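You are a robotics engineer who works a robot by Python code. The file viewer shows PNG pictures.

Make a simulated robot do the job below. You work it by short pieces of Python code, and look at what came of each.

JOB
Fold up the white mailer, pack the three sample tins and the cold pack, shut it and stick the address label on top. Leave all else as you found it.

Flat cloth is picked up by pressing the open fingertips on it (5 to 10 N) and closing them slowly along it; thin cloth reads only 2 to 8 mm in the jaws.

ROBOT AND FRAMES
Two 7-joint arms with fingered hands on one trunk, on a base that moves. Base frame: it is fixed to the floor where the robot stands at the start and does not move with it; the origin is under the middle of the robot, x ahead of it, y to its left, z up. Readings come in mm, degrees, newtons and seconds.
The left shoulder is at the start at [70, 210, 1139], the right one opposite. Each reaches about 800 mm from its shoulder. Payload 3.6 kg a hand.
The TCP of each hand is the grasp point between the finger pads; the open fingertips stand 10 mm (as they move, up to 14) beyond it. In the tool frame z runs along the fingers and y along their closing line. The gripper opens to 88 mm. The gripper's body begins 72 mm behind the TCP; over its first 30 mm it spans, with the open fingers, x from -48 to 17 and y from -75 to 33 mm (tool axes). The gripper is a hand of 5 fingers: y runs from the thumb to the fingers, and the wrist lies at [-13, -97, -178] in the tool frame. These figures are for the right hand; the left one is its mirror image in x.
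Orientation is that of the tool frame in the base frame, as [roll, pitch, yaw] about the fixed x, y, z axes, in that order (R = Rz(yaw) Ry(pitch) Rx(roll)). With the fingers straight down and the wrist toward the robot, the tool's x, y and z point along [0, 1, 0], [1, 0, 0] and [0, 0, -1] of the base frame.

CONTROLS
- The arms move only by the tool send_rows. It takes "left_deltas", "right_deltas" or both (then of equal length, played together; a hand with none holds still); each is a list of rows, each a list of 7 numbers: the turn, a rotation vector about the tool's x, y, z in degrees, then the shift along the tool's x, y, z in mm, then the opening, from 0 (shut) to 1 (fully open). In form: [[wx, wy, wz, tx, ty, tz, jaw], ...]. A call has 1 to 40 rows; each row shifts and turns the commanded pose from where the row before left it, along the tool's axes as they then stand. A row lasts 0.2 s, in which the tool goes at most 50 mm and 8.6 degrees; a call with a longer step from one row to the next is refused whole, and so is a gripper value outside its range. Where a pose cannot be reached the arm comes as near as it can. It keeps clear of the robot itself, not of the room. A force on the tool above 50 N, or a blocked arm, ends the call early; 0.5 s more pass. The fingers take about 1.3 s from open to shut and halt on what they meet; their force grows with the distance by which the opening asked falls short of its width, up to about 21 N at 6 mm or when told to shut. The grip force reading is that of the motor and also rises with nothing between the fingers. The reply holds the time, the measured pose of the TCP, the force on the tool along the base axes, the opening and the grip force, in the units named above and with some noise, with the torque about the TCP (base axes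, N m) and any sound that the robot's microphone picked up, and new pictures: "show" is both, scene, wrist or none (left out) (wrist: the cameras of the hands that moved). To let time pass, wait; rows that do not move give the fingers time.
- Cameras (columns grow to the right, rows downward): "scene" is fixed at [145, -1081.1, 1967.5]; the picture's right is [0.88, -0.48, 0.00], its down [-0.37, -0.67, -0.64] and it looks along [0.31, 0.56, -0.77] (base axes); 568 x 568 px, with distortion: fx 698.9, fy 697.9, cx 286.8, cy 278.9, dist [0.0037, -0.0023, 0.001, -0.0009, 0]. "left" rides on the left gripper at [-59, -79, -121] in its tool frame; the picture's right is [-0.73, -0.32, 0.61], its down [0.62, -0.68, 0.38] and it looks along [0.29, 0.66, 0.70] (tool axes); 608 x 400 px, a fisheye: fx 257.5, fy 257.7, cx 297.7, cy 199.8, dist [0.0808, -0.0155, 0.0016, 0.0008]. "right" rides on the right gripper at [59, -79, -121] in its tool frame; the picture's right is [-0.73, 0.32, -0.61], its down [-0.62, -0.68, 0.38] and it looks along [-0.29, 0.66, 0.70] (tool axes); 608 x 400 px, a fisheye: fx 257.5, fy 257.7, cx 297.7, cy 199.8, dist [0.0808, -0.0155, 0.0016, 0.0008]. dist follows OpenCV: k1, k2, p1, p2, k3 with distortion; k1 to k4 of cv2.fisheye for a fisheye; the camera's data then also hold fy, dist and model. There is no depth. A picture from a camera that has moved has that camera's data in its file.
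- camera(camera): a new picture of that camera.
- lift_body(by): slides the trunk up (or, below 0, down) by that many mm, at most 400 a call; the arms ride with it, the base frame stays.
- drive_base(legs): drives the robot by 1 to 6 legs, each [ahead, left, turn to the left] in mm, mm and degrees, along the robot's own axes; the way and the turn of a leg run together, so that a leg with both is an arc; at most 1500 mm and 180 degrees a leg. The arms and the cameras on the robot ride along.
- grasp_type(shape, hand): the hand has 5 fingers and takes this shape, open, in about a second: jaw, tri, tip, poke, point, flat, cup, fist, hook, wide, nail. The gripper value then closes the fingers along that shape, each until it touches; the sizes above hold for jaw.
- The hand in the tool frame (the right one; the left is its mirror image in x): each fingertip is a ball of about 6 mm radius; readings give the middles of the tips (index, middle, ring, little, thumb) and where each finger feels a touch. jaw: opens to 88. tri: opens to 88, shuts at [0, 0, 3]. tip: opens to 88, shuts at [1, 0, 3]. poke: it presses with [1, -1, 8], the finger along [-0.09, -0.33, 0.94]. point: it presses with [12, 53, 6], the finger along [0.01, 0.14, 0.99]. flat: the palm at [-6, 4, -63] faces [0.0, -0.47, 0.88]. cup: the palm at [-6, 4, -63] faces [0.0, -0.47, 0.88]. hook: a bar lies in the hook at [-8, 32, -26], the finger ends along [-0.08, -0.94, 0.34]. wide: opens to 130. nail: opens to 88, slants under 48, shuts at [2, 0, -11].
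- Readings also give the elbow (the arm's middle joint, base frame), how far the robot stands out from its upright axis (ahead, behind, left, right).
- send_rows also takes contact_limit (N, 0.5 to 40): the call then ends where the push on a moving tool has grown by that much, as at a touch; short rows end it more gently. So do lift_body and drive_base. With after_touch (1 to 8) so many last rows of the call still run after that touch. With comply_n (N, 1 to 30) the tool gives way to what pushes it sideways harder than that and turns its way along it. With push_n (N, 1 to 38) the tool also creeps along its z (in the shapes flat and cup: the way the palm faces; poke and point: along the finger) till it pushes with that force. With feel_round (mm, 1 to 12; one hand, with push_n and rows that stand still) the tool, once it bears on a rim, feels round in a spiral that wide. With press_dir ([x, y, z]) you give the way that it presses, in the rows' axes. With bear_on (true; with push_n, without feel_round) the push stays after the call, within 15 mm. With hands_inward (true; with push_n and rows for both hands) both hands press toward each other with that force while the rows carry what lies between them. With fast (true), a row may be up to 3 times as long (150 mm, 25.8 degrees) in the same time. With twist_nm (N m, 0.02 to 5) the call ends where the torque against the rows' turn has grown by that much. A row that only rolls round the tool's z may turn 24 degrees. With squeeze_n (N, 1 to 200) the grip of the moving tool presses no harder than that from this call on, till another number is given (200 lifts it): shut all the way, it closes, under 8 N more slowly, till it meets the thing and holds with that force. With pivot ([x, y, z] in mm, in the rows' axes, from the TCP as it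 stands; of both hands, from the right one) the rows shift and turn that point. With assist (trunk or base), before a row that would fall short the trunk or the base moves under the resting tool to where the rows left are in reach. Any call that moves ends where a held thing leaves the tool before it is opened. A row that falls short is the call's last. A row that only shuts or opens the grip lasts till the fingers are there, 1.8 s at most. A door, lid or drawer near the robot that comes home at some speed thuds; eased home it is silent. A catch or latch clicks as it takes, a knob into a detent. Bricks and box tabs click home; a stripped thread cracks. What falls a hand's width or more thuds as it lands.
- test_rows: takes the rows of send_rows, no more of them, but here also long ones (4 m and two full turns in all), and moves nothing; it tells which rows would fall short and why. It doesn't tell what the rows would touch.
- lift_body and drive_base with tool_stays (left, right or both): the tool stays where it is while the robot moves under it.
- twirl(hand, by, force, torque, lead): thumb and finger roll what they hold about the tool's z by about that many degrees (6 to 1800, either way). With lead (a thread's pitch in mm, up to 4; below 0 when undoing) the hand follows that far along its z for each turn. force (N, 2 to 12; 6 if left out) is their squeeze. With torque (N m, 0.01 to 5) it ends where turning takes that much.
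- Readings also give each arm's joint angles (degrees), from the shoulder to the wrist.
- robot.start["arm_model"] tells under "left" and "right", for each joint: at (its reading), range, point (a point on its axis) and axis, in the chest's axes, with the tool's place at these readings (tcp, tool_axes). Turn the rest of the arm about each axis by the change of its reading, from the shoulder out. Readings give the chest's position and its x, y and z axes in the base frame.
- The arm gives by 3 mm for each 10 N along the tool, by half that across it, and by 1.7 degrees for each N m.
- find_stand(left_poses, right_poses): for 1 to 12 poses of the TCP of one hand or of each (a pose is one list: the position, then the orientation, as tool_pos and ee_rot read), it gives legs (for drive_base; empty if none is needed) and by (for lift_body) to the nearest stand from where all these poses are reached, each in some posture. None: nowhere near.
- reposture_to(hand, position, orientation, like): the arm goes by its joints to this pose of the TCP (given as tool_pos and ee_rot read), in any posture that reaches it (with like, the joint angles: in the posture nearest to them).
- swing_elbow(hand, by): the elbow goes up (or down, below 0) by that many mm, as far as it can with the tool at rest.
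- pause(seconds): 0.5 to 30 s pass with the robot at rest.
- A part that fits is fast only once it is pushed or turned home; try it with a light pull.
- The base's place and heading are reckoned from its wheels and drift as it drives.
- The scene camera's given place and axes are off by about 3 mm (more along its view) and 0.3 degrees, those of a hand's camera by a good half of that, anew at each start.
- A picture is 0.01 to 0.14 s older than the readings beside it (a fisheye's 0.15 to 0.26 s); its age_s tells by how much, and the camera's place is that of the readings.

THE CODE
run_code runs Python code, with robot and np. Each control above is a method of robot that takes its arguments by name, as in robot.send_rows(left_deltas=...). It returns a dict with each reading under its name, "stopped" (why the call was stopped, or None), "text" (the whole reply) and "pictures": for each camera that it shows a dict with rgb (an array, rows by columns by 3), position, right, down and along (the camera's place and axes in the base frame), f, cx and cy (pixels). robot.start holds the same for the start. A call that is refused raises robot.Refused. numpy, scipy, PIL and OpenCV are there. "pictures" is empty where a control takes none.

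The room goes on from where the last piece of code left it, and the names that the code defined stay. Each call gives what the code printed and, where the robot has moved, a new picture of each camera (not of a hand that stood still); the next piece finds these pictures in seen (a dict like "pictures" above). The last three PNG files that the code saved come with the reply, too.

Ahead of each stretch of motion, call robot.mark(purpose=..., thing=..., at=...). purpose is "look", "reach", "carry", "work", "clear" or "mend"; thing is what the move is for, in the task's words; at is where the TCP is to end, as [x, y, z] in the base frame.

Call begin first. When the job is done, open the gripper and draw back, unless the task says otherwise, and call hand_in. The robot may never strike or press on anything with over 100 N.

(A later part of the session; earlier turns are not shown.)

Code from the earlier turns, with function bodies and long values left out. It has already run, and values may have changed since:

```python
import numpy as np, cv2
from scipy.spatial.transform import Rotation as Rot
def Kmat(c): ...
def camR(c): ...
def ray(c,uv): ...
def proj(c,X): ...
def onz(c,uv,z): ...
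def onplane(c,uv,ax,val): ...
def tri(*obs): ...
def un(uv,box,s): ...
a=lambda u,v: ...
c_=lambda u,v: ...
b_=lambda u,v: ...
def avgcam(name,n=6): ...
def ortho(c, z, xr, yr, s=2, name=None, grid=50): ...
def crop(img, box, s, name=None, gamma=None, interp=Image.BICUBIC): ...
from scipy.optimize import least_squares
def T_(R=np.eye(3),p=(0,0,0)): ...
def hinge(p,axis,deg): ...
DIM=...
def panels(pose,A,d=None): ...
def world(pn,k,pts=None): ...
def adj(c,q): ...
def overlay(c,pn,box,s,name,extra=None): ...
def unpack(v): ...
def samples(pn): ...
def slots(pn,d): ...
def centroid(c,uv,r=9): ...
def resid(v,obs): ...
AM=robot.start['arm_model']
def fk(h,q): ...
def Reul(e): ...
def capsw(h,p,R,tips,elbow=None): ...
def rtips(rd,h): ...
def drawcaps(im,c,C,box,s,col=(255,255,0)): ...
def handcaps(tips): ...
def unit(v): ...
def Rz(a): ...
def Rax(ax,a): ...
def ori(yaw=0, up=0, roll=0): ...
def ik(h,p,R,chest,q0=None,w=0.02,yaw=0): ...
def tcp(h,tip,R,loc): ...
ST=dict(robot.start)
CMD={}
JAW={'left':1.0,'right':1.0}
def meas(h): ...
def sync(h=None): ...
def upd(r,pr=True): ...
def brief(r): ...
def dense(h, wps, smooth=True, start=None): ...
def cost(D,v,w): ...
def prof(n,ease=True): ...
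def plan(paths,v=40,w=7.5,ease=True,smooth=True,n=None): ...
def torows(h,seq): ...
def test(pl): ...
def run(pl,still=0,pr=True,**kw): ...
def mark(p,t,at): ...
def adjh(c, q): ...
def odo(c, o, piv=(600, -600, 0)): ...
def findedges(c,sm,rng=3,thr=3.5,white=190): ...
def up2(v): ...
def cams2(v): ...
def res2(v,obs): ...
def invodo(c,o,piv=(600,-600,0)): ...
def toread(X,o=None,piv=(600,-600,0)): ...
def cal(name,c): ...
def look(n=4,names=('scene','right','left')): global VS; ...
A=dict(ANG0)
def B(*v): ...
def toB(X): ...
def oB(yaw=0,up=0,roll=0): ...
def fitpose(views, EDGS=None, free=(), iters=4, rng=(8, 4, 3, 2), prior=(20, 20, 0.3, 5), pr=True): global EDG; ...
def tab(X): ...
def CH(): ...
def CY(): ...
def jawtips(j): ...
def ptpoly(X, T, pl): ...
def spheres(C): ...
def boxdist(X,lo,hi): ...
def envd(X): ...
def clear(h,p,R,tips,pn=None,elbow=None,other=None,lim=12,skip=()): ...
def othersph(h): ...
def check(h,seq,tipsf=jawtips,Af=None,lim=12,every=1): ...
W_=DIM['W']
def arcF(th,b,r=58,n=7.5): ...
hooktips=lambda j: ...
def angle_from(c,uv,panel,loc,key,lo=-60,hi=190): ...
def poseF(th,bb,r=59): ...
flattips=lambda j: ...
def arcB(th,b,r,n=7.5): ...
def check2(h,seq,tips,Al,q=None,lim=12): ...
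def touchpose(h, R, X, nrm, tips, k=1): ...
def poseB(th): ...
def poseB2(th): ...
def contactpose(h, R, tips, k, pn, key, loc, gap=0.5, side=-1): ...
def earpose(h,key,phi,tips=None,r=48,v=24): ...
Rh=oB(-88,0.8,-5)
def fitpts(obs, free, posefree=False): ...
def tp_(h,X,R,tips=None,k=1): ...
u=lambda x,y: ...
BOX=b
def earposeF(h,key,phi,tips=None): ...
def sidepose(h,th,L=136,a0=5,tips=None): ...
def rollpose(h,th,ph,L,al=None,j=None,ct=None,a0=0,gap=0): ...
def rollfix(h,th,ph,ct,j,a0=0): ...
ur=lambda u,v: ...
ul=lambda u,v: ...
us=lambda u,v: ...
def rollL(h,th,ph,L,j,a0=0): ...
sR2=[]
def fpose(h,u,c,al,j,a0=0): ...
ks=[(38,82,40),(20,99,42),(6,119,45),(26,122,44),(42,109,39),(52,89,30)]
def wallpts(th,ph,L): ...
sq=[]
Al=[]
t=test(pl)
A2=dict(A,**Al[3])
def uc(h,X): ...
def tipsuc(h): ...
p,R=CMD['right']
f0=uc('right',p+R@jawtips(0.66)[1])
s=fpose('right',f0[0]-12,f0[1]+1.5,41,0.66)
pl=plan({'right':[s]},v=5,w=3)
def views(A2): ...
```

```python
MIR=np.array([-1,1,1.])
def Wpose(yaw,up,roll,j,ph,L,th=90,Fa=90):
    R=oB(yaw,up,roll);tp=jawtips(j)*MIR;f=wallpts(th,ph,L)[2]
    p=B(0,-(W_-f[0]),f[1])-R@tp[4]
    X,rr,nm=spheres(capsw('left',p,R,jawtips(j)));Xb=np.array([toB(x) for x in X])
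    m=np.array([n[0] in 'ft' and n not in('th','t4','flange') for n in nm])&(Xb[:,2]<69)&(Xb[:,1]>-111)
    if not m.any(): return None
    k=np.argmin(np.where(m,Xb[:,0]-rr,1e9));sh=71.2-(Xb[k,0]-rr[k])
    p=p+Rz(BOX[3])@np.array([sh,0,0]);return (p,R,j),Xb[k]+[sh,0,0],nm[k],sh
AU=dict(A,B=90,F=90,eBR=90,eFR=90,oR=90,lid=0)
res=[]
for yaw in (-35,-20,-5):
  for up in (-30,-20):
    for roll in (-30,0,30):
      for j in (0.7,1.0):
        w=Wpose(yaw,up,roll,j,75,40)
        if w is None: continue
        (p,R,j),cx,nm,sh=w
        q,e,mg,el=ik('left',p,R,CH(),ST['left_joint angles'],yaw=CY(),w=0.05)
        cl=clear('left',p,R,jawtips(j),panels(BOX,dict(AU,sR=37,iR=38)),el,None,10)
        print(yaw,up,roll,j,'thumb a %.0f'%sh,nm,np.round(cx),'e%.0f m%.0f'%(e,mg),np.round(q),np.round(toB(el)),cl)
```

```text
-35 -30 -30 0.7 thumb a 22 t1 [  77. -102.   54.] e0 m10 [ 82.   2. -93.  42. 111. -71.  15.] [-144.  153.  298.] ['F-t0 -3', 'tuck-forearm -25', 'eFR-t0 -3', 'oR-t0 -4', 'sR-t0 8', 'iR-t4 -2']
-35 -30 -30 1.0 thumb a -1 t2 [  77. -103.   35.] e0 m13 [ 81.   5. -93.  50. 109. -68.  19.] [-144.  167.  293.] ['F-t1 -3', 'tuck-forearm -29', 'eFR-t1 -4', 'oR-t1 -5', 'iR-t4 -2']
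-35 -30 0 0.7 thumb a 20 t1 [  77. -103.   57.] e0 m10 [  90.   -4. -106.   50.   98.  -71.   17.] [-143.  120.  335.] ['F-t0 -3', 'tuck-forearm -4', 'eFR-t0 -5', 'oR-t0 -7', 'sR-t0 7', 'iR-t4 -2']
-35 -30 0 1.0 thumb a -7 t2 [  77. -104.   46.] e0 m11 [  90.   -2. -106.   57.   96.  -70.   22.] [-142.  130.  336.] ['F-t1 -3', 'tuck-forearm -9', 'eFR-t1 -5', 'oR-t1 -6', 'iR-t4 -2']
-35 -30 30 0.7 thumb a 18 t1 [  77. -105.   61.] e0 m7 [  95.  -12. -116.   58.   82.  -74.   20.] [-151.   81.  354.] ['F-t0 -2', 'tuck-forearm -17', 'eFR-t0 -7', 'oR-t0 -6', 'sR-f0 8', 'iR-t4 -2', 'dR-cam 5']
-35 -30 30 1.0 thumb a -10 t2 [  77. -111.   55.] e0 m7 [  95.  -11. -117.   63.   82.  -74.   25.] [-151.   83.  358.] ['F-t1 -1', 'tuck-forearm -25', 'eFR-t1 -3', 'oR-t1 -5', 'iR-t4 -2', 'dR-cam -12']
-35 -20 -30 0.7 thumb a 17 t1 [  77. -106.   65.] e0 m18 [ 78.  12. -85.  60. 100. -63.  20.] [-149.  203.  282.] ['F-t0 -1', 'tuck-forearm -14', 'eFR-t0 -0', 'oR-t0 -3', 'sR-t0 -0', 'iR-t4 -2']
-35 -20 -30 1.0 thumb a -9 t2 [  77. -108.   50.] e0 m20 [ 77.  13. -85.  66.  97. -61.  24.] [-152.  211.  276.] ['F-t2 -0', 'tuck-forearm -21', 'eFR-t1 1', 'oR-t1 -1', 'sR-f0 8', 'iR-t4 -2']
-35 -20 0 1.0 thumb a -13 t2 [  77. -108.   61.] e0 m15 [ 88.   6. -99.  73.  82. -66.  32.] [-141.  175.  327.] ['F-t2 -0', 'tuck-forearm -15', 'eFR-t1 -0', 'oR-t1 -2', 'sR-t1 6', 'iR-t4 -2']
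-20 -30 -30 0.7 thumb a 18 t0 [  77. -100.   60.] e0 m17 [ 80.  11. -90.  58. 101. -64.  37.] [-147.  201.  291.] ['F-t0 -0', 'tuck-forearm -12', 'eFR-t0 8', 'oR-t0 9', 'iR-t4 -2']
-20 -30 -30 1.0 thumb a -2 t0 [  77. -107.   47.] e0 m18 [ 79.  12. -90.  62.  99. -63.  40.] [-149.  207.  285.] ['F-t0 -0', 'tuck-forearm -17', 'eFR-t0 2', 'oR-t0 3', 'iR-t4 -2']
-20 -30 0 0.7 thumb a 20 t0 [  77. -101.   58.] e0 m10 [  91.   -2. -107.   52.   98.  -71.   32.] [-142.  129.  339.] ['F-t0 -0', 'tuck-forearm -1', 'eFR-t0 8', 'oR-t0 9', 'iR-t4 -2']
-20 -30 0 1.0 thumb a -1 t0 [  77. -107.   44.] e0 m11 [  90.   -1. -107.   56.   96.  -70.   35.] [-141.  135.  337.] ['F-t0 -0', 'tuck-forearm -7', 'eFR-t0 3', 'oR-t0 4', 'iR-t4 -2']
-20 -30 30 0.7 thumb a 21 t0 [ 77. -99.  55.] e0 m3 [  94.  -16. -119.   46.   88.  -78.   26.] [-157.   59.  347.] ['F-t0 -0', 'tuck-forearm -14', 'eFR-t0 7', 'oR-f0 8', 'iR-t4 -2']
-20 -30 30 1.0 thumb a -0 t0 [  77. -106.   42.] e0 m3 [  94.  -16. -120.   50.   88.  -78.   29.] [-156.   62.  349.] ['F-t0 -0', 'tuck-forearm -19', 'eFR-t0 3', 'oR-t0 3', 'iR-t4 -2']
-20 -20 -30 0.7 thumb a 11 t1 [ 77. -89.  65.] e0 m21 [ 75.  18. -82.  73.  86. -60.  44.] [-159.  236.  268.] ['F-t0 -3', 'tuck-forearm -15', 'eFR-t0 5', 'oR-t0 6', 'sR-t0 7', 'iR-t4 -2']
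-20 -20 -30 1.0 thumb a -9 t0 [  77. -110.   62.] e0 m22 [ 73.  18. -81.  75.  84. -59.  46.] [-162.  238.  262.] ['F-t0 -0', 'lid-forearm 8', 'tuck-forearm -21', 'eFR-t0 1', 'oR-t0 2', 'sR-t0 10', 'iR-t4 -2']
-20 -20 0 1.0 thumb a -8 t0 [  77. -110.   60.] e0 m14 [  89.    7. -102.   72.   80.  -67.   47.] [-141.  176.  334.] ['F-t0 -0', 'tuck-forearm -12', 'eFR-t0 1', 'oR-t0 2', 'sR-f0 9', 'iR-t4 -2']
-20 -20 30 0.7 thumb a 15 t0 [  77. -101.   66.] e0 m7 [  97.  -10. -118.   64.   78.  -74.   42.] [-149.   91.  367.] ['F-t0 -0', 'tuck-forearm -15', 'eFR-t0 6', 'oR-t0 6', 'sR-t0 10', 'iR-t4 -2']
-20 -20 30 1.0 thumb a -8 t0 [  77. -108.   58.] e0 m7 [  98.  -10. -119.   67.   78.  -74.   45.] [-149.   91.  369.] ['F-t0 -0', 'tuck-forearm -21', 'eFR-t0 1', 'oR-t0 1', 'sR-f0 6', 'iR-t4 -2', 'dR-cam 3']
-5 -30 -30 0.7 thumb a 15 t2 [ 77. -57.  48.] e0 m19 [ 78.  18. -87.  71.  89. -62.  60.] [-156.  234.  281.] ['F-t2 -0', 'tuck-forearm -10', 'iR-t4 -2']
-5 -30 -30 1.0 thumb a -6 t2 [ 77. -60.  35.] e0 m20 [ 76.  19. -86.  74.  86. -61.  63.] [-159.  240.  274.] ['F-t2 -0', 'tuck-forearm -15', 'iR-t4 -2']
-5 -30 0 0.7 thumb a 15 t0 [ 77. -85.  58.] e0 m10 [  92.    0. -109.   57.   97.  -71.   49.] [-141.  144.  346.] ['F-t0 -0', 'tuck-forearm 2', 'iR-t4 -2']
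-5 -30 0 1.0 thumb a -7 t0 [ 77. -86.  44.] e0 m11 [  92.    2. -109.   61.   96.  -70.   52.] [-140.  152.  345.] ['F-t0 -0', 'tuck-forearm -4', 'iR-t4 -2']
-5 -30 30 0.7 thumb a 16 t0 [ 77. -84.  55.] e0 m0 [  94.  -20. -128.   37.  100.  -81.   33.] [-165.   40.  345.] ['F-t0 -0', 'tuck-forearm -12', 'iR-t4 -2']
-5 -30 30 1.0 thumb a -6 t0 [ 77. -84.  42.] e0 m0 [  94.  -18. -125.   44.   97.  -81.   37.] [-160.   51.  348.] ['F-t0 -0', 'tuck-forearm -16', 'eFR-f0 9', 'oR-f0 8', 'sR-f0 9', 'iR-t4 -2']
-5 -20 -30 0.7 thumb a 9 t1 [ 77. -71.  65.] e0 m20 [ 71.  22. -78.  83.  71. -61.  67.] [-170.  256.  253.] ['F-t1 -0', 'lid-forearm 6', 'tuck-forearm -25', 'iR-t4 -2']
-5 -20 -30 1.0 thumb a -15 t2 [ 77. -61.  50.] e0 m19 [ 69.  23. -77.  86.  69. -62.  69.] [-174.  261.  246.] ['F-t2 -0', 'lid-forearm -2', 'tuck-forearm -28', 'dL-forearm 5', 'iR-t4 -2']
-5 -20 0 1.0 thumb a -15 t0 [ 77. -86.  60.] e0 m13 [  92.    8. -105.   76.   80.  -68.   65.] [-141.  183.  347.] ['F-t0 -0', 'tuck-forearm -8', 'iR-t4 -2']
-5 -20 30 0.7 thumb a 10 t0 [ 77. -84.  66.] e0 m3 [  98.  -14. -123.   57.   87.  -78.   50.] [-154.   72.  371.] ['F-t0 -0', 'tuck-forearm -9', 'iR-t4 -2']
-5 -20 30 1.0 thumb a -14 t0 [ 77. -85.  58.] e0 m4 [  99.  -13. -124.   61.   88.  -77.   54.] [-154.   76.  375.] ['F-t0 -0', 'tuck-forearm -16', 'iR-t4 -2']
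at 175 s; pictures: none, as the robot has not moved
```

```python
def Xpose(yaw,up,roll,j,ph,L,th=90,fa=71.2):
    R=oB(yaw,up,roll);tp=jawtips(j);f=wallpts(th,ph,L)[2]
    p=B(0,-(W_-f[0]),f[1])-R@tp[4]
    X,rr,nm=spheres(capsw('right',p,R,jawtips(j)));Xb=np.array([toB(x) for x in X])
    m=np.array([n[0] in 'ft' and n not in('th','t4','flange') for n in nm])&(Xb[:,2]<69)&(Xb[:,1]>-111)
    if not m.any(): return None
    k=np.argmin(np.where(m,Xb[:,0]-rr,1e9));sh=fa-(Xb[k,0]-rr[k])
    p=p+Rz(BOX[3])@np.array([sh,0,0]);return (p,R,j),Xb[k]+[sh,0,0],nm[k],sh
for ph,L,ups in ((75,40,(-30,-20)),(178,40,(-20,-10))):
 print('---',ph)
 for yaw in (20,35,50):
  for up in ups:
    for roll in (-20,0,20):
      for j in (0.75,1.0):
        w=Xpose(yaw,up,roll,j,ph,L)
        if w is None: continue
        (p,R,j),cx,nm,sh=w
        q,e,mg,el=ik('right',p,R,CH(),ST['right_joint angles'],yaw=CY(),w=0.05)
        cl=clear('right',p,R,jawtips(j),panels(BOX,dict(AU,sR=ph/2,iR=ph/2)),el,None,6)
        print(yaw,up,roll,j,'thumb a %.0f'%sh,nm,np.round(cx),'e%.0f m%.0f'%(e,mg),np.round(q),cl)
```

```text
-2']
35 -20 -20 0.75 thumb a 21 t0 [ 77. -27.  66.] e52 m0 [ 112.   -5. -147.   65.  -42.   44.  172.] ['F-t0 -0', 'lid-cam 3', 'tuck-cam 2', 'iR-t4 -2']
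35 -20 -20 1.0 thumb a 4 t0 [ 77. -17.  58.] e55 m0 [ 112.   -5. -147.   67.  -41.   43.  172.] ['F-f0 -0', 'lid-cam -7', 'tuck-cam -7', 'iR-t4 -2']
35 -20 0 0.75 thumb a 21 t0 [ 77. -27.  68.] e28 m0 [ 112.    1. -147.   69.  -29.   38.  172.] ['F-t0 -0', 'iR-t4 -2']
35 -20 0 1.0 thumb a 4 t0 [ 77. -16.  60.] e31 m0 [ 112.    1. -147.   71.  -28.   37.  172.] ['F-t0 -0', 'iR-t4 -2']
35 -20 20 0.75 thumb a 13 t1 [ 77. -38.  65.] e5 m0 [ 111.    7. -147.   72.  -15.   35.  172.] ['F-t0 -6', 'iR-t4 -2']
35 -20 20 1.0 thumb a 4 t0 [ 77. -16.  62.] e6 m0 [ 110.    6. -147.   72.  -15.   35.  172.] ['F-t0 -0', 'iR-t4 -2']
50 -30 -20 0.75 thumb a 39 t0 [ 77. -19.  54.] e13 m0 [ 111.  -10. -147.   63.  -50.   48.  172.] ['F-t0 -0', 'iR-t4 -2']
50 -30 -20 1.0 thumb a 29 f0 [78. 11. 69.] e15 m0 [ 110.  -11. -147.   63.  -50.   48.  172.] ['F-f0 -1', 'iR-t4 -2']
50 -30 0 0.75 thumb a 39 t0 [ 77. -18.  55.] e0 m0 [ 105.   -3. -139.   56.  -44.   55.  172.] ['F-t0 -0', 'iR-t4 -2']
50 -30 0 1.0 thumb a 26 t0 [77. -5. 44.] e0 m0 [ 106.   -5. -142.   58.  -40.   52.  172.] ['F-t0 -0', 'iR-t4 -2']
50 -30 20 0.75 thumb a 38 t0 [ 77. -17.  57.] e0 m3 [  94.    1. -126.   42.  -39.   67.  169.] ['F-t0 -0', 'iR-t4 -2']
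50 -30 20 1.0 thumb a 26 t0 [77. -4. 46.] e0 m2 [  95.    1. -127.   44.  -39.   65.  170.] ['F-t0 -0', 'iR-t4 -2']
50 -20 -20 0.75 thumb a 35 t0 [ 77. -14.  66.] e26 m0 [ 115.   -5. -147.   72.  -49.   36.  172.] ['F-t0 -0', 'lid-cam -2', 'tuck-cam -2', 'iR-t4 -2']
50 -20 -20 1.0 thumb a 22 t0 [77.  5. 67.] e28 m0 [ 114.   -6. -147.   72.  -49.   36.  172.] ['F-f0 -2', 'lid-cam -9', 'tuck-cam -9', 'iR-t4 -2']
50 -20 0 0.75 thumb a 35 t0 [ 77. -14.  68.] e0 m0 [ 112.   -0. -145.   70.  -39.   37.  172.] ['F-t0 -0', 'iR-t4 -2']
50 -20 0 1.0 thumb a 21 t0 [77.  1. 60.] e0 m0 [ 113.   -2. -147.   72.  -36.   35.  172.] ['F-t0 -0', 'iR-t4 -2']
50 -20 20 0.75 thumb a 24 t1 [ 77. -23.  65.] e0 m4 [ 102.    9. -133.   62.  -32.   49.  168.] ['F-t0 -5', 'iR-t4 -2']
50 -20 20 1.0 thumb a 21 t0 [77.  2. 62.] e0 m4 [ 101.    8. -132.   60.  -33.   49.  168.] ['F-t0 -0', 'iR-t4 -2']
--- 178
20 -20 -20 0.75 thumb a 17 f0 [ 79. -43.  64.] e77 m0 [  96.   -5. -147.   46.  -41.   53.  172.] ['table-t0 -2', 'F-palm -15', 'tuck-forearm -16', 'iR-t4 -1']
20 -20 -20 1.0 thumb a 8 f0 [ 79. -41.  59.] e66 m0 [  77.  -21. -147.    2.  -51.   75.  172.] ['table-t0 -6', 'F-palm -15', 'lid-forearm -22', 'tuck-forearm -43', 'iR-t4 -1', 'dR-forearm -8']
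20 -20 0 0.75 thumb a 11 t0 [ 77. -68.   5.] e55 m0 [ 102.    8. -147.   67.  -27.   33.  172.] ['table-t1 0', 'base-t0 3', 'F-palm -9', 'oR-palm 6', 'iR-t4 -1']
20 -20 0 1.0 thumb a -1 f0 [ 79. -59.  66.] e56 m0 [ 102.    8. -147.   67.  -27.   32.  172.] ['table-t0 -6', 'F-palm -14', 'eFR-palm 4', 'oR-palm 2', 'sR-palm 3', 'iR-t4 -1']
20 -20 20 0.75 thumb a 10 t0 [ 77. -68.   7.] e0 m33 [  88.   26. -114.   78.   99.  -42.   40.] ['table-t1 -3', 'base-t0 4', 'F-palm -4', 'eFR-th -3', 'oR-th -2', 'sR-th -9', 'iR-th -10']
20 -20 20 1.0 thumb a -8 f0 [ 79. -80.  65.] e0 m31 [  89.   26. -116.   81.   98.  -40.   43.] ['table-t1 -6', 'base-t0 1', 'F-palm -14', 'eFR-palm -8', 'oR-palm -10', 'sR-palm -8', 'iR-th -8']
20 -10 -20 0.75 thumb a 17 f0 [ 79. -47.  67.] e91 m0 [ 104.    4. -147.   66.  -40.   32.  172.] ['F-f0 -4', 'lid-wrist -8', 'tuck-forearm -23', 'iR-t4 -1']
20 -10 -20 1.0 thumb a 9 f0 [ 79. -44.  68.] e0 m18 [  93.   13. -120.   86.   59.  -63.   62.] ['F-palm -7', 'lid-wrist -7', 'tuck-forearm -19', 'iR-t4 -1', 'dR-forearm 0']
20 -10 0 0.75 thumb a 7 t0 [ 77. -66.  18.] e0 m25 [  84.   26. -104.   90.   61.  -56.   57.] ['F-f0 -2', 'sR-th 3', 'iR-t4 -1']
20 -10 0 1.0 thumb a -2 f0 [ 79. -60.  67.] e0 m25 [  84.   26. -104.   90.   61.  -56.   58.] ['F-f0 -3', 'lid-wrist 6', 'tuck-wrist 6', 'oR-palm 6', 'sR-th 5', 'iR-t4 -1']
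20 -10 20 0.75 thumb a 7 t0 [ 77. -67.  20.] e0 m36 [  87.   32. -111.   88.   80.  -35.   52.] ['F-palm -2', 'eFR-th -3', 'oR-th -4', 'sR-th -10', 'iR-th -12']
20 -10 20 1.0 thumb a -8 f0 [ 79. -76.  67.] e0 m36 [  86.   32. -111.   89.   78.  -35.   55.] ['table-t2 5', 'F-palm -8', 'eFR-palm -6', 'eBR-t4 6', 'oR-palm -9', 'sR-th -9', 'iR-th -10']
35 -20 -20 0.75 thumb a 33 f0 [ 79. -29.  64.] e50 m0 [ 101.   -3. -147.   58.  -48.   42.  172.] ['table-t0 -2', 'F-palm -13', 'tuck-forearm -9', 'iR-t4 -1']
35 -20 -20 1.0 thumb a 25 f0 [ 79. -24.  59.] e50 m0 [ 100.   -4. -147.   57.  -47.   42.  172.] ['table-t0 -6', 'F-palm -14', 'tuck-forearm -14', 'iR-t4 -1']
35 -20 0 0.75 thumb a 21 t0 [ 77. -52.   5.] e27 m0 [ 104.    4. -147.   67.  -34.   34.  172.] ['table-t1 0', 'base-t0 3', 'F-palm -9', 'iR-t4 -1']
35 -20 0 1.0 thumb a 12 f0 [ 79. -40.  66.] e27 m0 [ 103.    3. -147.   66.  -34.   34.  172.] ['table-t0 -6', 'F-palm -13', 'iR-t4 -1']
35 -20 20 0.75 thumb a 20 t0 [ 77. -51.   7.] e0 m0 [ 102.    9. -147.   68.  -20.   32.  170.] ['table-t2 -6', 'base-t0 4', 'F-t0 -0', 'eFR-th 3', 'oR-th 5', 'sR-th -1', 'iR-th -3']
35 -20 20 1.0 thumb a 4 t0 [ 77. -40.  -1.] e0 m0 [ 103.    9. -147.   70.  -21.   30.  172.] ['table-t1 -6', 'base-t0 1', 'F-palm -8', 'oR-palm 5', 'sR-th 3', 'iR-t4 -1']
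35 -10 -20 0.75 thumb a 32 f0 [ 79. -33.  67.] e62 m0 [ 105.    3. -147.   69.  -48.   28.  172.] ['F-palm -4', 'lid-cam -3', 'tuck-forearm -16', 'iR-t4 -1']
35 -10 -20 1.0 thumb a 26 f0 [ 79. -27.  68.] e62 m0 [ 105.    2. -147.   68.  -47.   28.  172.] ['F-palm -7', 'lid-cam -1', 'tuck-forearm -17', 'iR-t4 -1']
35 -10 0 0.75 thumb a 18 f0 [ 79. -45.  67.] e31 m0 [ 107.   10. -147.   78.  -36.   19.  172.] ['F-f0 -3', 'iR-t4 -1']
35 -10 0 1.0 thumb a 11 f0 [ 79. -40.  67.] e31 m0 [ 106.    9. -147.   77.  -36.   19.  172.] ['F-f0 -3', 'iR-t4 -1']
35 -10 20 0.75 thumb a 17 t0 [ 77. -49.  20.] e0 m0 [ 105.   14. -147.   79.  -15.   18.  162.] ['F-t0 -0', 'eFR-th 0', 'oR-th 2', 'sR-th -5', 'iR-th -7']
35 -10 20 1.0 thumb a 0 f0 [ 79. -55.  67.] e0 m0 [ 106.   13. -147.   81.  -17.   16.  165.] ['table-t2 3', 'F-palm -3', 'eFR-palm 4', 'oR-palm 1', 'sR-th -2', 'iR-th -3']
50 -20 -20 0.75 thumb a 53 f0 [ 79. -20.  64.] e24 m0 [ 104.   -3. -147.   65.  -57.   34.  172.] ['table-t0 -2', 'F-palm -12', 'tuck-forearm -0', 'iR-t4 -1']
50 -20 -20 1.0 thumb a 46 f0 [ 79. -13.  59.] e4 m0 [  55.    9.  -59.   73. -147.   81.  172.] ['table-t0 -6', 'F-palm -15', 'lid-forearm -10', 'tuck-forearm -7', 'iR-t4 -1', 'dR-forearm -31']
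50 -20 0 0.75 thumb a 35 t0 [ 77. -39.   5.] e0 m0 [ 104.    2. -146.   69.  -44.   32.  172.] ['table-t1 0', 'base-t0 3', 'F-palm -9', 'iR-t4 -1']
50 -20 0 1.0 thumb a 29 f0 [ 79. -24.  66.] e0 m0 [ 104.    1. -146.   68.  -43.   32.  172.] ['table-t0 -6', 'F-palm -11', 'iR-t4 -1']
50 -20 20 0.75 thumb a 34 t0 [ 77. -38.   7.] e0 m8 [  92.   11. -127.   55.  -40.   49.  164.] ['table-t2 -6', 'base-t0 4', 'F-th -5', 'sR-th 5', 'iR-t4 -1']
50 -20 20 1.0 thumb a 21 t0 [ 77. -23.  -1.] e0 m7 [  92.   10. -129.   57.  -39.   47.  165.] ['table-t1 -6', 'base-t0 1', 'F-palm -2', 'iR-t4 -1']
50 -10 -20 0.75 thumb a 51 f0 [ 79. -23.  67.] e0 m0 [  47.   12.  -50.   84. -154.   79.  172.] ['F-palm -5', 'lid-forearm -9', 'tuck-forearm -5', 'iR-t4 -1', 'dR-forearm -35']
50 -10 -20 1.0 thumb a 46 f0 [ 79. -16.  68.] e0 m0 [  47.   11.  -50.   83. -154.   78.  172.] ['F-palm -8', 'lid-forearm -13', 'tuck-forearm -9', 'iR-t4 -1', 'dR-forearm -39']
50 -10 0 0.75 thumb a 34 f0 [ 79. -31.  67.] e2 m0 [ 107.    7. -147.   79.  -45.   18.  172.] ['F-f0 -2', 'iR-t4 -1']
50 -10 0 1.0 thumb a 28 f0 [ 79. -24.  67.] e2 m0 [ 107.    6. -147.   77.  -44.   18.  172.] ['F-f0 -2', 'iR-t4 -1']
50 -10 20 0.75 thumb a 32 t0 [ 77. -36.  20.] e0 m16 [  95.   16. -131.   66.  -32.   36.  156.] ['F-t0 -0', 'eFR-th 5', 'sR-th -0', 'iR-th -1']
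50 -10 20 1.0 thumb a 18 t0 [ 77. -20.  16.] e0 m14 [  97.   15. -133.   68.  -29.   33.  156.] ['table-t2 3', 'F-palm -2', 'sR-th 4', 'iR-t4 -1']
at 175 s; pictures: none, as the robot has not moved
```

```python
def evalL(w,ph,ch,q0=None,lim=6):
    (p,R,j),cx,nm,sh=w
    q,e,mg,el=ik('left',p,R,ch,ST['left_joint angles'] if q0 is None else q0,yaw=CY(),w=0.05)
    cl=clear('left',p,R,jawtips(j),panels(BOX,dict(AU,sR=ph/2,iR=ph/2)),el,None,lim)
    return 'th a%.0f %s %s e%.0f m%.0f q%s %s'%(sh,nm,np.round(cx).astype(int),e,mg,np.round(q).astype(int),[c for c in cl if not c.startswith('iR-t4')])
ch=CH()+np.array([100,100,60])
for ph,L,ups in ((75,36,(-25,)),(178,33,(-20,-12))):
 print('---',ph)
 for yaw in (-12,0,12):
  for up in ups:
    for roll in (-35,-20):
      for j in (0.7,0.9):
        w=Wpose(yaw,up,roll,j,ph,L)
        if w is not None: print(yaw,up,roll,j,evalL(w,ph,ch))
```

```text
--- 75
-12 -25 -35 0.7 th a12 t1 [ 77 -83  58] e0 m19 q[ 57   9 -76  84  59 -62  74] ['F-t1 -0']
-12 -25 -35 0.9 th a-3 t1 [ 77 -87  49] e0 m19 q[ 56   9 -76  85  58 -62  75] ['F-t1 -0']
-12 -25 -20 0.7 th a13 t0 [ 77 -97  64] e0 m17 q[ 71   3 -91  78  67 -64  74] ['F-t0 -0']
-12 -25 -20 0.9 th a-2 t0 [ 77 -99  56] e0 m16 q[ 70   3 -91  80  66 -65  75] ['F-t0 -0']
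0 -25 -35 0.7 th a15 t3 [ 77 -41  55] e0 m16 q[ 54  11 -74  90  48 -65  89] ['F-t3 -0']
0 -25 -35 0.9 th a-1 t2 [ 77 -57  44] e0 m15 q[ 52  11 -74  91  47 -66  90] ['F-t2 -0', 'tuck-forearm 4']
0 -25 -20 0.7 th a12 t1 [ 77 -69  59] e0 m14 q[ 71   5 -91  84  61 -67  91] ['F-t1 -0']
0 -25 -20 0.9 th a-3 t2 [ 77 -55  49] e0 m14 q[ 70   6 -92  85  60 -67  92] ['F-t2 -0']
12 -25 -35 0.7 th a23 t3 [ 77 -29  55] e0 m12 q[ 52  11 -73  93  40 -69 104] ['F-t3 -0', 'tuck-forearm -1']
12 -25 -35 0.9 th a9 t3 [ 77 -23  49] e0 m11 q[ 51  12 -73  95  38 -70 104] ['F-t3 -0', 'lid-forearm 1', 'tuck-forearm -6', 'dL-forearm 4']
12 -25 -20 0.7 th a20 t3 [ 77 -27  63] e0 m13 q[ 72   6 -93  86  58 -68 105] ['F-t3 -0']
12 -25 -20 0.9 th a5 t3 [ 77 -22  58] e0 m12 q[ 72   7 -93  87  57 -69 107] ['F-t3 -0']
--- 178
-12 -20 -35 0.7 th a9 t1 [  77 -105    9] e0 m21 q[ 44   3 -68  78  44 -60  66] ['table-t3 1', 'base-t2 3', 'F-palm -14', 'lid-forearm -11', 'tuck-forearm -5', 'dL-forearm -32', 'eFR-t0 2', 'oR-t0 1']
-12 -20 -35 0.9 th a-4 f3 [ 79 -44  51] e0 m21 q[ 43   3 -67  79  43 -60  67] ['table-t3 -3', 'base-t1 3', 'F-palm -15', 'lid-forearm -16', 'tuck-forearm -9', 'dL-forearm -38', 'eFR-t1 3', 'oR-t1 4']
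-12 -20 -20 0.7 th a9 t1 [  77 -104   11] e0 m17 q[ 58  -1 -83  74  49 -64  71] ['F-palm -5', 'lid-forearm -3', 'tuck-forearm -8', 'dL-forearm 2', 'eFR-t0 1', 'oR-t0 -0', 'sR-palm 3']
-12 -20 -20 0.9 th a-7 t1 [  77 -108    4] e0 m16 q[ 57   0 -83  75  48 -65  73] ['base-t1 2', 'F-palm -13', 'lid-forearm -9', 'tuck-forearm -13', 'dL-forearm -5', 'eFR-t1 2', 'oR-palm 1', 'sR-palm -4', 'iR-palm -4']
-12 -12 -35 0.7 th a6 t1 [  77 -106   18] e0 m22 q[ 37   4 -62  85  32 -59  64] ['F-palm -16', 'lid-forearm -32', 'tuck-forearm -14', 'dL-forearm -45', 'eFR-t0 2', 'oR-t0 0']
-12 -12 -35 0.9 th a-2 f3 [ 79 -43  61] e0 m22 q[ 37   3 -62  84  32 -59  64] ['F-palm -16', 'lid-forearm -33', 'tuck-forearm -14', 'dL-forearm -44']
-12 -12 -20 0.7 th a5 t1 [  77 -105   20] e0 m15 q[ 51   1 -78  82  34 -66  72] ['F-palm -1', 'lid-forearm -26', 'tuck-forearm -27', 'dL-forearm -22', 'eFR-t0 1', 'oR-t0 -0']
-12 -12 -20 0.9 th a-10 f3 [ 79 -60  69] e0 m14 q[ 50   1 -78  83  33 -67  73] ['F-palm -4', 'lid-forearm -32', 'tuck-forearm -32', 'dL-forearm -28', 'eFR-f0 1', 'oR-f0 1', 'sR-f0 1']
0 -20 -35 0.7 th a17 f3 [ 79 -27  55] e0 m18 q[ 40   3 -65  83  32 -63  80] ['table-t2 -2', 'F-palm -15', 'lid-forearm -25', 'tuck-forearm -15', 'dL-forearm -42']
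0 -20 -35 0.9 th a9 f3 [ 79 -27  51] e0 m18 q[ 39   3 -63  82  31 -63  79] ['table-t2 -6', 'F-palm -15', 'lid-forearm -27', 'tuck-forearm -13', 'dL-forearm -40']
0 -20 -20 0.7 th a9 f3 [ 79 -40  67] e0 m13 q[ 58   1 -85  78  44 -68  87] ['table-t2 3', 'base-t2 5', 'F-palm -9', 'lid-forearm -7', 'tuck-forearm -12', 'dL-forearm -3', 'eFR-t0 6']
0 -20 -20 0.9 th a3 f3 [ 79 -39  67] e0 m14 q[ 57   1 -84  77  43 -67  87] ['table-t2 -3', 'F-palm -13', 'lid-forearm -9', 'tuck-forearm -12', 'dL-forearm -6']
0 -12 -35 0.7 th a19 f3 [ 79 -27  63] e0 m19 q[ 34   3 -60  86  21 -62  77] ['F-palm -15', 'lid-forearm -41', 'tuck-forearm -16', 'dL-forearm -46']
0 -12 -35 0.9 th a11 f3 [ 79 -27  61] e0 m19 q[ 33   2 -60  86  20 -62  76] ['table-t2 3', 'F-palm -15', 'lid-forearm -42', 'tuck-forearm -14', 'dL-forearm -45']
0 -12 -20 0.7 th a7 f3 [ 79 -43  67] e0 m10 q[ 52   2 -81  84  30 -71  89] ['F-f3 -4', 'lid-forearm -30', 'tuck-forearm -32', 'dL-forearm -25']
0 -12 -20 0.9 th a0 f3 [ 79 -42  69] e0 m11 q[ 52   2 -81  84  29 -70  88] ['F-palm -5', 'lid-forearm -32', 'tuck-forearm -33', 'dL-forearm -27']
12 -20 -35 0.7 th a33 f3 [ 79 -16  55] e0 m14 q[ 38   2 -63  84  22 -67  92] ['table-t2 -2', 'F-palm -15', 'lid-forearm -34', 'tuck-forearm -18', 'dL-forearm -46']
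12 -20 -35 0.9 th a25 f3 [ 79 -14  51] e0 m15 q[ 37   3 -63  83  22 -66  92] ['table-t2 -6', 'F-palm -15', 'lid-forearm -34', 'tuck-forearm -16', 'dL-forearm -45']
12 -20 -20 0.7 th a23 f3 [ 79 -27  67] e0 m11 q[ 59   1 -87  78  41 -70 101] ['table-t2 3', 'F-palm -9', 'lid-forearm -4', 'tuck-forearm -11', 'dL-forearm 0']
12 -20 -20 0.9 th a17 f3 [ 79 -24  67] e0 m11 q[ 58   1 -86  78  40 -70 100] ['table-t2 -3', 'F-palm -13', 'lid-forearm -6', 'tuck-forearm -11', 'dL-forearm -3']
12 -12 -35 0.7 th a36 f3 [ 79 -16  63] e0 m14 q[ 31   0 -57  87   9 -67  87] ['F-palm -15', 'lid-forearm -42', 'tuck-forearm -16', 'dL-forearm -35']
12 -12 -35 0.9 th a28 f3 [ 79 -15  61] e0 m15 q[ 31   0 -57  86   9 -66  87] ['table-t2 3', 'F-palm -15', 'lid-forearm -42', 'tuck-forearm -14', 'dL-forearm -35']
12 -12 -20 0.7 th a20 f3 [ 79 -30  67] e0 m7 q[ 57   1 -86  83  29 -74 105] ['F-f3 -4', 'lid-forearm -21', 'tuck-forearm -29', 'dL-forearm -15']
12 -12 -20 0.9 th a14 f3 [ 79 -27  69] e0 m7 q[ 56   1 -86  83  29 -74 104] ['F-palm -4', 'lid-forearm -24', 'tuck-forearm -29', 'dL-forearm -18']
at 175 s; pictures: none, as the robot has not moved
```

```python
AU=dict(A,B=87,F=88,eBR=90,eFR=90,oR=90,lid=0)
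def Wp(yaw,up,roll,j,u,c,fa=72.5,a=None):
    R=oB(yaw,up,roll);tp=jawtips(j)*MIR
    p=B(0,-(W_-u),c)-R@tp[4]
    X,rr,nm=spheres(capsw('left',p,R,jawtips(j)));Xb=np.array([toB(x) for x in X])
    m=np.array([n[0] in 'ft' and n not in('th','t4','flange') for n in nm])&(Xb[:,2]<69)&(Xb[:,1]>-111)
    k=np.argmin(np.where(m,Xb[:,0]-rr,1e9));sh=fa-(Xb[k,0]-rr[k]) if a is None else a
    return (p+Rz(BOX[3])@np.array([sh,0,0]),R,j),Xb[k]+[sh,0,0],nm[k],sh
def ikel(h,p,R,ch,q0,elz):
    m=AM[h];rg=np.array(m['range']);yaw=CY();pc=Rz(-yaw)@(np.array(p)-ch);Rc=Rz(-yaw)@R
    def f(q):
        T,P=fk(h,q);return np.r_[T[:3,3]-pc,np.degrees(Rot.from_matrix(T[:3,:3].T@Rc).as_rotvec())*3,(P[3][2]+ch[2]-elz)*0.1]
    s=least_squares(f,np.clip(q0,rg[:,0]+.1,rg[:,1]-.1),bounds=(rg[:,0]+.01,rg[:,1]-.01));q=s.x
    return q,np.linalg.norm(s.fun[:6]),np.minimum(q-rg[:,0],rg[:,1]-q).min(),Rz(yaw)@fk(h,q)[1][3]+ch
stg=[(60,-28,26,97),(90,-26,36.6,83.5),(120,-23,35.3,66.5),(150,-20,26,54.5),(178,-18,14.5,47.5)]
for dz in (0,90):
  ch=CH()+[0,0,dz];q=np.array([80,10,-90,60,100,-64,40.])
  for ph,up,u,c in stg:
    w=Wp(-8,up,-20,0.8,u,c);(p,R,j),cx,nm,sh=w
    q,e,mg,el=ik('left',p,R,ch,q,yaw=CY(),w=0.02);pn=panels(BOX,dict(AU,sR=ph/2,iR=ph/2))
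    print(dz,ph,'th a%.0f'%sh,nm,np.round(cx),'e%.0f m%.0f'%(e,mg),np.round(q),np.round(toB(el)),clear('left',p,R,jawtips(j),pn,el,None,8))
    q2,e,mg,el=ikel('left',p,R,ch,q,el[2]+60)
    print('      elbow+60 e%.0f m%.0f'%(e,mg),np.round(q2),np.round(toB(el)),[c for c in clear('left',p,R,jawtips(j),pn,el,None,30) if 'fore' in c or 'wrist' in c])
def Cpose(gam,pit,j,ath,c,bf=-121.5):
    g=np.radians(gam);y=np.array([np.cos(g),-np.sin(g),0]);z=np.array([np.sin(g)*np.cos(np.radians(pit)),np.cos(g)*np.cos(np.radians(pit)),-np.sin(np.radians(pit))])
    Rb=np.c_[np.cross(y,z),y,z];tp=jawtips(j)@Rb.T
    pb=np.array([ath-tp[4,0],bf-tp[:4,1].max(),c-tp[4,2]]);return (B(*pb),Rz(BOX[3])@Rb,j),np.round(pb+tp)
for dz in (0,90):
  for pit in (5,20):
    for ath,Bv in ((-112,64),(-81,87)):
        s,tt=Cpose(28,pit,1.0,ath,48);q,e,mg,el=ik('right',s[0],s[1],CH()+[0,0,dz],[20,30,-40,80,60,30,20],yaw=CY(),w=0.02)
        print(dz,pit,tt[[0,4]].tolist(),'e%.0f m%.0f'%(e,mg),np.round(q),clear('right',s[0],s[1],jawtips(1),panels(BOX,dict(AU,B=Bv,sR=40,iR=40)),el,None,10))
```

```text
0 60 th a7 t0 [  78. -103.   60.] e0 m22 [  88.   10. -102.   67.   97.  -59.   56.] [-143.  197.  329.] ['F-t0 -1', 'tuck-forearm -2', 'eFR-t0 5', 'oR-t0 7', 'iR-t4 -4']
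      elbow+60 e0 m20 [ 102.    4. -127.   67.  124.  -45.   49.] [-144.  169.  389.] ['tuck-forearm 22']
0 90 th a6 t0 [ 78. -93.  49.] e0 m24 [  87.   13. -102.   70.   93.  -57.   58.] [-145.  211.  320.] ['F-t0 -1', 'tuck-forearm -8', 'iR-t4 -2']
      elbow+60 e0 m22 [ 100.    7. -125.   70.  117.  -42.   53.] [-144.  185.  380.] ['tuck-forearm 11']
0 120 th a4 t0 [ 78. -95.  36.] e0 m26 [  84.   14. -100.   73.   86.  -55.   61.] [-148.  217.  306.] ['F-t0 -0', 'tuck-forearm -18', 'iR-t4 -2']
      elbow+60 e0 m24 [  97.    9. -123.   73.  107.  -40.   58.] [-143.  194.  366.] ['tuck-forearm -3']
0 150 th a2 t0 [  78. -104.   28.] e0 m27 [ 81.  14. -99.  75.  79. -54.  64.] [-149.  216.  294.] ['F-t0 0', 'tuck-forearm -28', 'eFR-t0 5', 'oR-t0 7', 'iR-t4 -1']
      elbow+60 e0 m27 [  95.    9. -120.   75.   97.  -39.   65.] [-142.  195.  354.] ['tuck-forearm -14']
0 178 th a1 t1 [  78. -102.   18.] e0 m28 [ 80.  13. -98.  75.  75. -53.  67.] [-150.  210.  286.] ['F-palm -2', 'lid-forearm 3', 'tuck-forearm -38', 'eFR-t0 1', 'oR-t0 1', 'sR-t4 7', 'iR-t4 -1']
      elbow+60 e0 m28 [  93.    9. -119.   75.   91.  -39.   69.] [-142.  191.  346.] ['lid-forearm 24', 'tuck-forearm -23']
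90 60 th a7 t0 [  78. -103.   60.] e0 m25 [ 75.   7. -98.  58.  88. -56.  52.] [-152.  180.  351.] ['F-t0 -1', 'tuck-forearm 2', 'eFR-t0 5', 'oR-t0 7', 'iR-t4 -4']
      elbow+60 e0 m20 [  89.    2. -127.   58.  118.  -41.   47.] [-141.  156.  411.] []
90 90 th a6 t0 [ 78. -93.  49.] e0 m27 [ 73.  10. -96.  61.  83. -54.  53.] [-156.  194.  341.] ['F-t0 -1', 'tuck-forearm -6', 'iR-t4 -2']
      elbow+60 e0 m23 [  87.    5. -124.   61.  110.  -39.   50.] [-142.  171.  401.] ['tuck-forearm 19']
90 120 th a4 t0 [ 78. -95.  36.] e0 m29 [ 70.  11. -94.  63.  76. -52.  55.] [-162.  198.  326.] ['F-t0 -0', 'tuck-forearm -21', 'iR-t4 -2']
      elbow+60 e0 m26 [  84.    6. -121.   63.  100.  -37.   56.] [-145.  179.  386.] ['tuck-forearm 2']
90 150 th a2 t0 [  78. -104.   28.] e0 m30 [ 67.  10. -92.  64.  69. -51.  58.] [-167.  195.  313.] ['F-t0 0', 'tuck-forearm -36', 'eFR-t0 5', 'oR-t0 7', 'iR-t4 -1']
      elbow+60 e0 m28 [  81.    7. -119.   64.   90.  -36.   62.] [-147.  179.  373.] ['tuck-forearm -11']
90 178 th a1 t1 [  78. -102.   18.] e0 m31 [ 65.   9. -91.  64.  64. -50.  60.] [-170.  189.  304.] ['F-palm -2', 'lid-forearm 6', 'tuck-forearm -43', 'eFR-t0 1', 'oR-t0 1', 'sR-t4 7', 'iR-t4 -1']
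      elbow+60 e0 m29 [  79.    6. -117.   64.   84.  -35.   66.] [-149.  175.  364.] ['lid-forearm 27', 'tuck-forearm -20']
0 5 [[-24.0, -122.0, 53.0], [-112.0, -76.0, 48.0]] e0 m26 [  6.  44. -55. 118. 116.  36.   2.] ['B-t4 8', 'eBR-t0 2', 'oR-t0 0', 'dR-th 9']
0 5 [[7.0, -122.0, 53.0], [-81.0, -76.0, 48.0]] e0 m30 [ 10.  43. -55. 114. 119.  33.   3.] ['B-t4 0', 'eFR-t0 2', 'eBR-th 5', 'oR-t0 0']
0 20 [[-23.0, -122.0, 52.0], [-112.0, -77.0, 48.0]] e0 m18 [ 17.  49. -64. 126. 144.  47. -24.] ['B-th 5', 'lid-t4 7', 'eBR-t0 2', 'oR-t0 0', 'dR-th -1']
0 20 [[8.0, -122.0, 52.0], [-81.0, -77.0, 48.0]] e0 m16 [ 22.  48. -65. 122. 148.  45. -23.] ['B-t4 0', 'lid-th 8', 'eFR-t0 2', 'eBR-th 2', 'oR-t0 0', 'dR-th 5']
90 5 [[-24.0, -122.0, 53.0], [-112.0, -76.0, 48.0]] e0 m45 [ -5.  31. -44.  99.  81.  24.  29.] ['B-t4 8', 'eBR-t0 2', 'oR-t0 0', 'dR-th 9']
90 5 [[7.0, -122.0, 53.0], [-81.0, -76.0, 48.0]] e0 m49 [ -1.  29. -43.  95.  80.  21.  31.] ['B-t4 0', 'eFR-t0 2', 'eBR-th 5', 'oR-t0 0']
90 20 [[-23.0, -122.0, 52.0], [-112.0, -77.0, 48.0]] e0 m35 [  8.  41. -60. 109. 126.  36. -11.] ['B-th 5', 'lid-t4 7', 'eBR-t0 2', 'oR-t0 0', 'dR-th -1']
90 20 [[8.0, -122.0, 52.0], [-81.0, -77.0, 48.0]] e0 m35 [ 13.  40. -62. 105. 129.  34. -11.] ['B-t4 0', 'lid-th 8', 'eFR-t0 2', 'eBR-th 2', 'oR-t0 0', 'dR-th 5']
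at 175 s; pictures: none, as the robot has not moved
```

```python
A.update(oR=98,sR=30,iR=44,B=66,F=72,eBR=125,eFR=125)
(pT,RT,_),cx,nm,sh=Wp(-8,-28,-20,0.8,63,87.5,a=37)
print(toB(pT),cx,nm)
way=[(B(6,55,45),oB(-84,0,-5),1.0),(B(18,48,90),oB(-68,-6,-8),0.88),(B(52,8,118),oB(-32,-20,-15),0.8),(pT+[0,8,26],oB(-10,-27,-19),0.8),(pT,RT,0.8)]
q=check2('left',way,jawtips,None,lim=15)
p,R=meas('left');CMD['left']=(p+[0,0,-5.0],Rh);JAW['left']=1.0
pl=plan({'left':way},v=35,w=7.5);t=test(pl);print([round(x[2],2) for x in pl['left']])
q=check2('left',pl['left'][::2],jawtips,None,lim=10)
```

```text
[ 74.4 -55.5  69.6] [108.6 -66.4  50.2] t0
0  [ 6. 55. 45.] q [ 64.  36. -72.  83.  99. -66. -48.] e0 m15 []
1  [18. 48. 90.] q [ 75.  36. -80.  86.  96. -64. -23.] e0 m17 []
2  [ 52.   8. 118.] q [ 87.  25. -91.  75.  95. -67.  22.] e0 m14 []
3  [ 74. -48.  96.] q [ 87.  13. -97.  62.  97. -64.  45.] e0 m17 ['F-t1 10']
4  [ 74. -55.  70.] q [ 85.  12. -99.  59.  98. -61.  46.] e0 m20 ['F-t0 14', 'iR-t4 -5', 'other-t4 15']
test 15 rows: every row is in reach
left fingertips at the last pose, as now bent (base frame): [[737.0, -715.0, 847.0], [737.0, -702.0, 842.0], [738.0, -688.0, 841.0], [745.0, -671.0, 851.0], [654.0, -694.0, 893.0]]
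[np.float64(1.0), np.float64(1.0), np.float64(0.96), np.float64(0.91), np.float64(0.87), np.float64(0.86), np.float64(0.84), np.float64(0.83), np.float64(0.81), np.float64(0.8), np.float64(0.8), np.float64(0.8), np.float64(0.8), np.float64(0.8), np.float64(0.8)]
0  [ 2. 57. 14.] q [ 61.  35. -72.  79. 100. -66. -55.] e0 m15 ['table-t1 6', 'base-t1 5', 'oL-t4 8']
1  [ 9. 53. 63.] q [ 70.  37. -77.  85. 100. -63. -38.] e0 m18 []
2  [20. 46. 94.] q [ 78.  36. -83.  86.  98. -63. -18.] e0 m18 []
3  [ 33.  34. 108.] q [ 84.  33. -89.  82.  98. -62.  -2.] e0 m19 []
4  [ 46.  17. 117.] q [ 89.  27. -94.  77.  99. -63.  14.] e0 m18 []
5  [ 60.  -9. 115.] q [ 91.  21. -99.  70. 101. -63.  28.] e0 m18 []
6  [ 74. -44.  99.] q [  90.   14. -101.   62.  102.  -62.   42.] e0 m19 []
7  [ 74. -55.  70.] q [  87.   11. -102.   59.  101.  -60.   46.] e0 m21 ['iR-t4 -5']
at 177 s; pictures: scene
```

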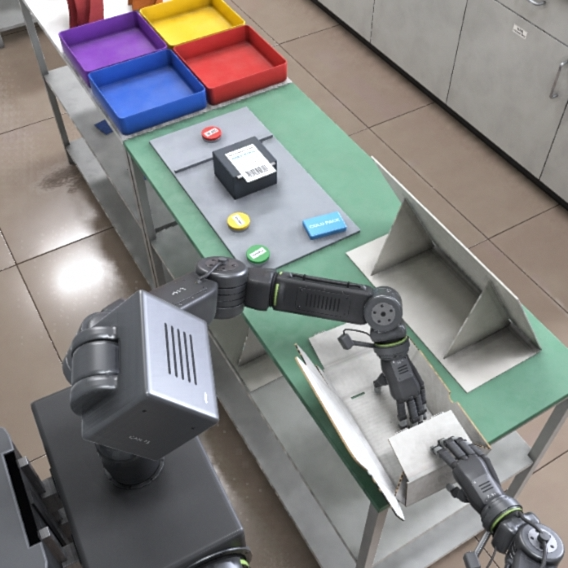

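```python
way[-1]=(pT+[0,0,3],RT,0.8)
pl=plan({'left':way},v=35,w=7.5)
pl['left']=[(p,R,1.0 if i<2 else 0.8) for i,(p,R,j) in enumerate(pl['left'])]
mark('reach','front wall and right inner panel of the mailer',way[-1][0])
r=run(pl,still=2)
print(tipsuc('left'),tipsuc('right'))
def tipsB(h):
    p,R=meas(h);return np.round([toB(p+R@t) for t in np.array(ST[h+'_fingertips'])],1)
print(tipsB('left'))
look(3)
overlay(VS['scene'],panels(BOX,A),(300,300,568,568),4,'a.png')
overlay(VS['right'],panels(BOX,A),(0,0,608,400),2,'b.png')
overlay(VS['left'],panels(BOX,A),(0,0,608,400),2,'c.png')
```

```text
t 180.4 stopped: None ['left_mean force: [0.59, -0.48, -0.36]', 'right_mean force: [-0.83, -0.98, 3.95]', 'right_touch: [[5.3, 33.3, 8.1], [-9.9, 35.6, 9.8], -, -, -]', "left joints allow a turn about the tool's z of: [60.0, -40.0]"]
  l [694.9, -703.2, 873.9] [-150.5, 17.1, 88.9] F [0.0, -0.9, -0.2] T [0.01, 0.02, -0.03] op 71.9 0.1 q [ 79.  12. -85.  60.  85. -69.  48.]
  r [619.5, -746.2, 865.2] [138.4, 0.0, 177.4] F [-0.1, 0.0, 3.7] T [0.13, -0.06, 0.01] op 59.6 0.1 q [ 63.  45. -88.  81. -15.  48.  75.]
   err left [-0.4 -1.1 -1.7] 0.5 deg
[[181.5  50.3]
 [167.6  45.7]
 [153.7  44.5]
 [137.7  50.8]
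 [166.4  88.6]] [[ 39.6  82. ]
 [ 38.6  83.4]
 [ 37.9  86.3]
 [ 31.5  94.7]
 [-14.2  36. ]]
[[107.7 -67.7  50.3]
 [108.1 -53.9  45.7]
 [109.6 -39.9  44.5]
 [116.1 -23.9  50.8]
 [ 36.2 -52.6  88.6]]
at 180 s; pictures: scene, left, a.png, b.png, c.png
```

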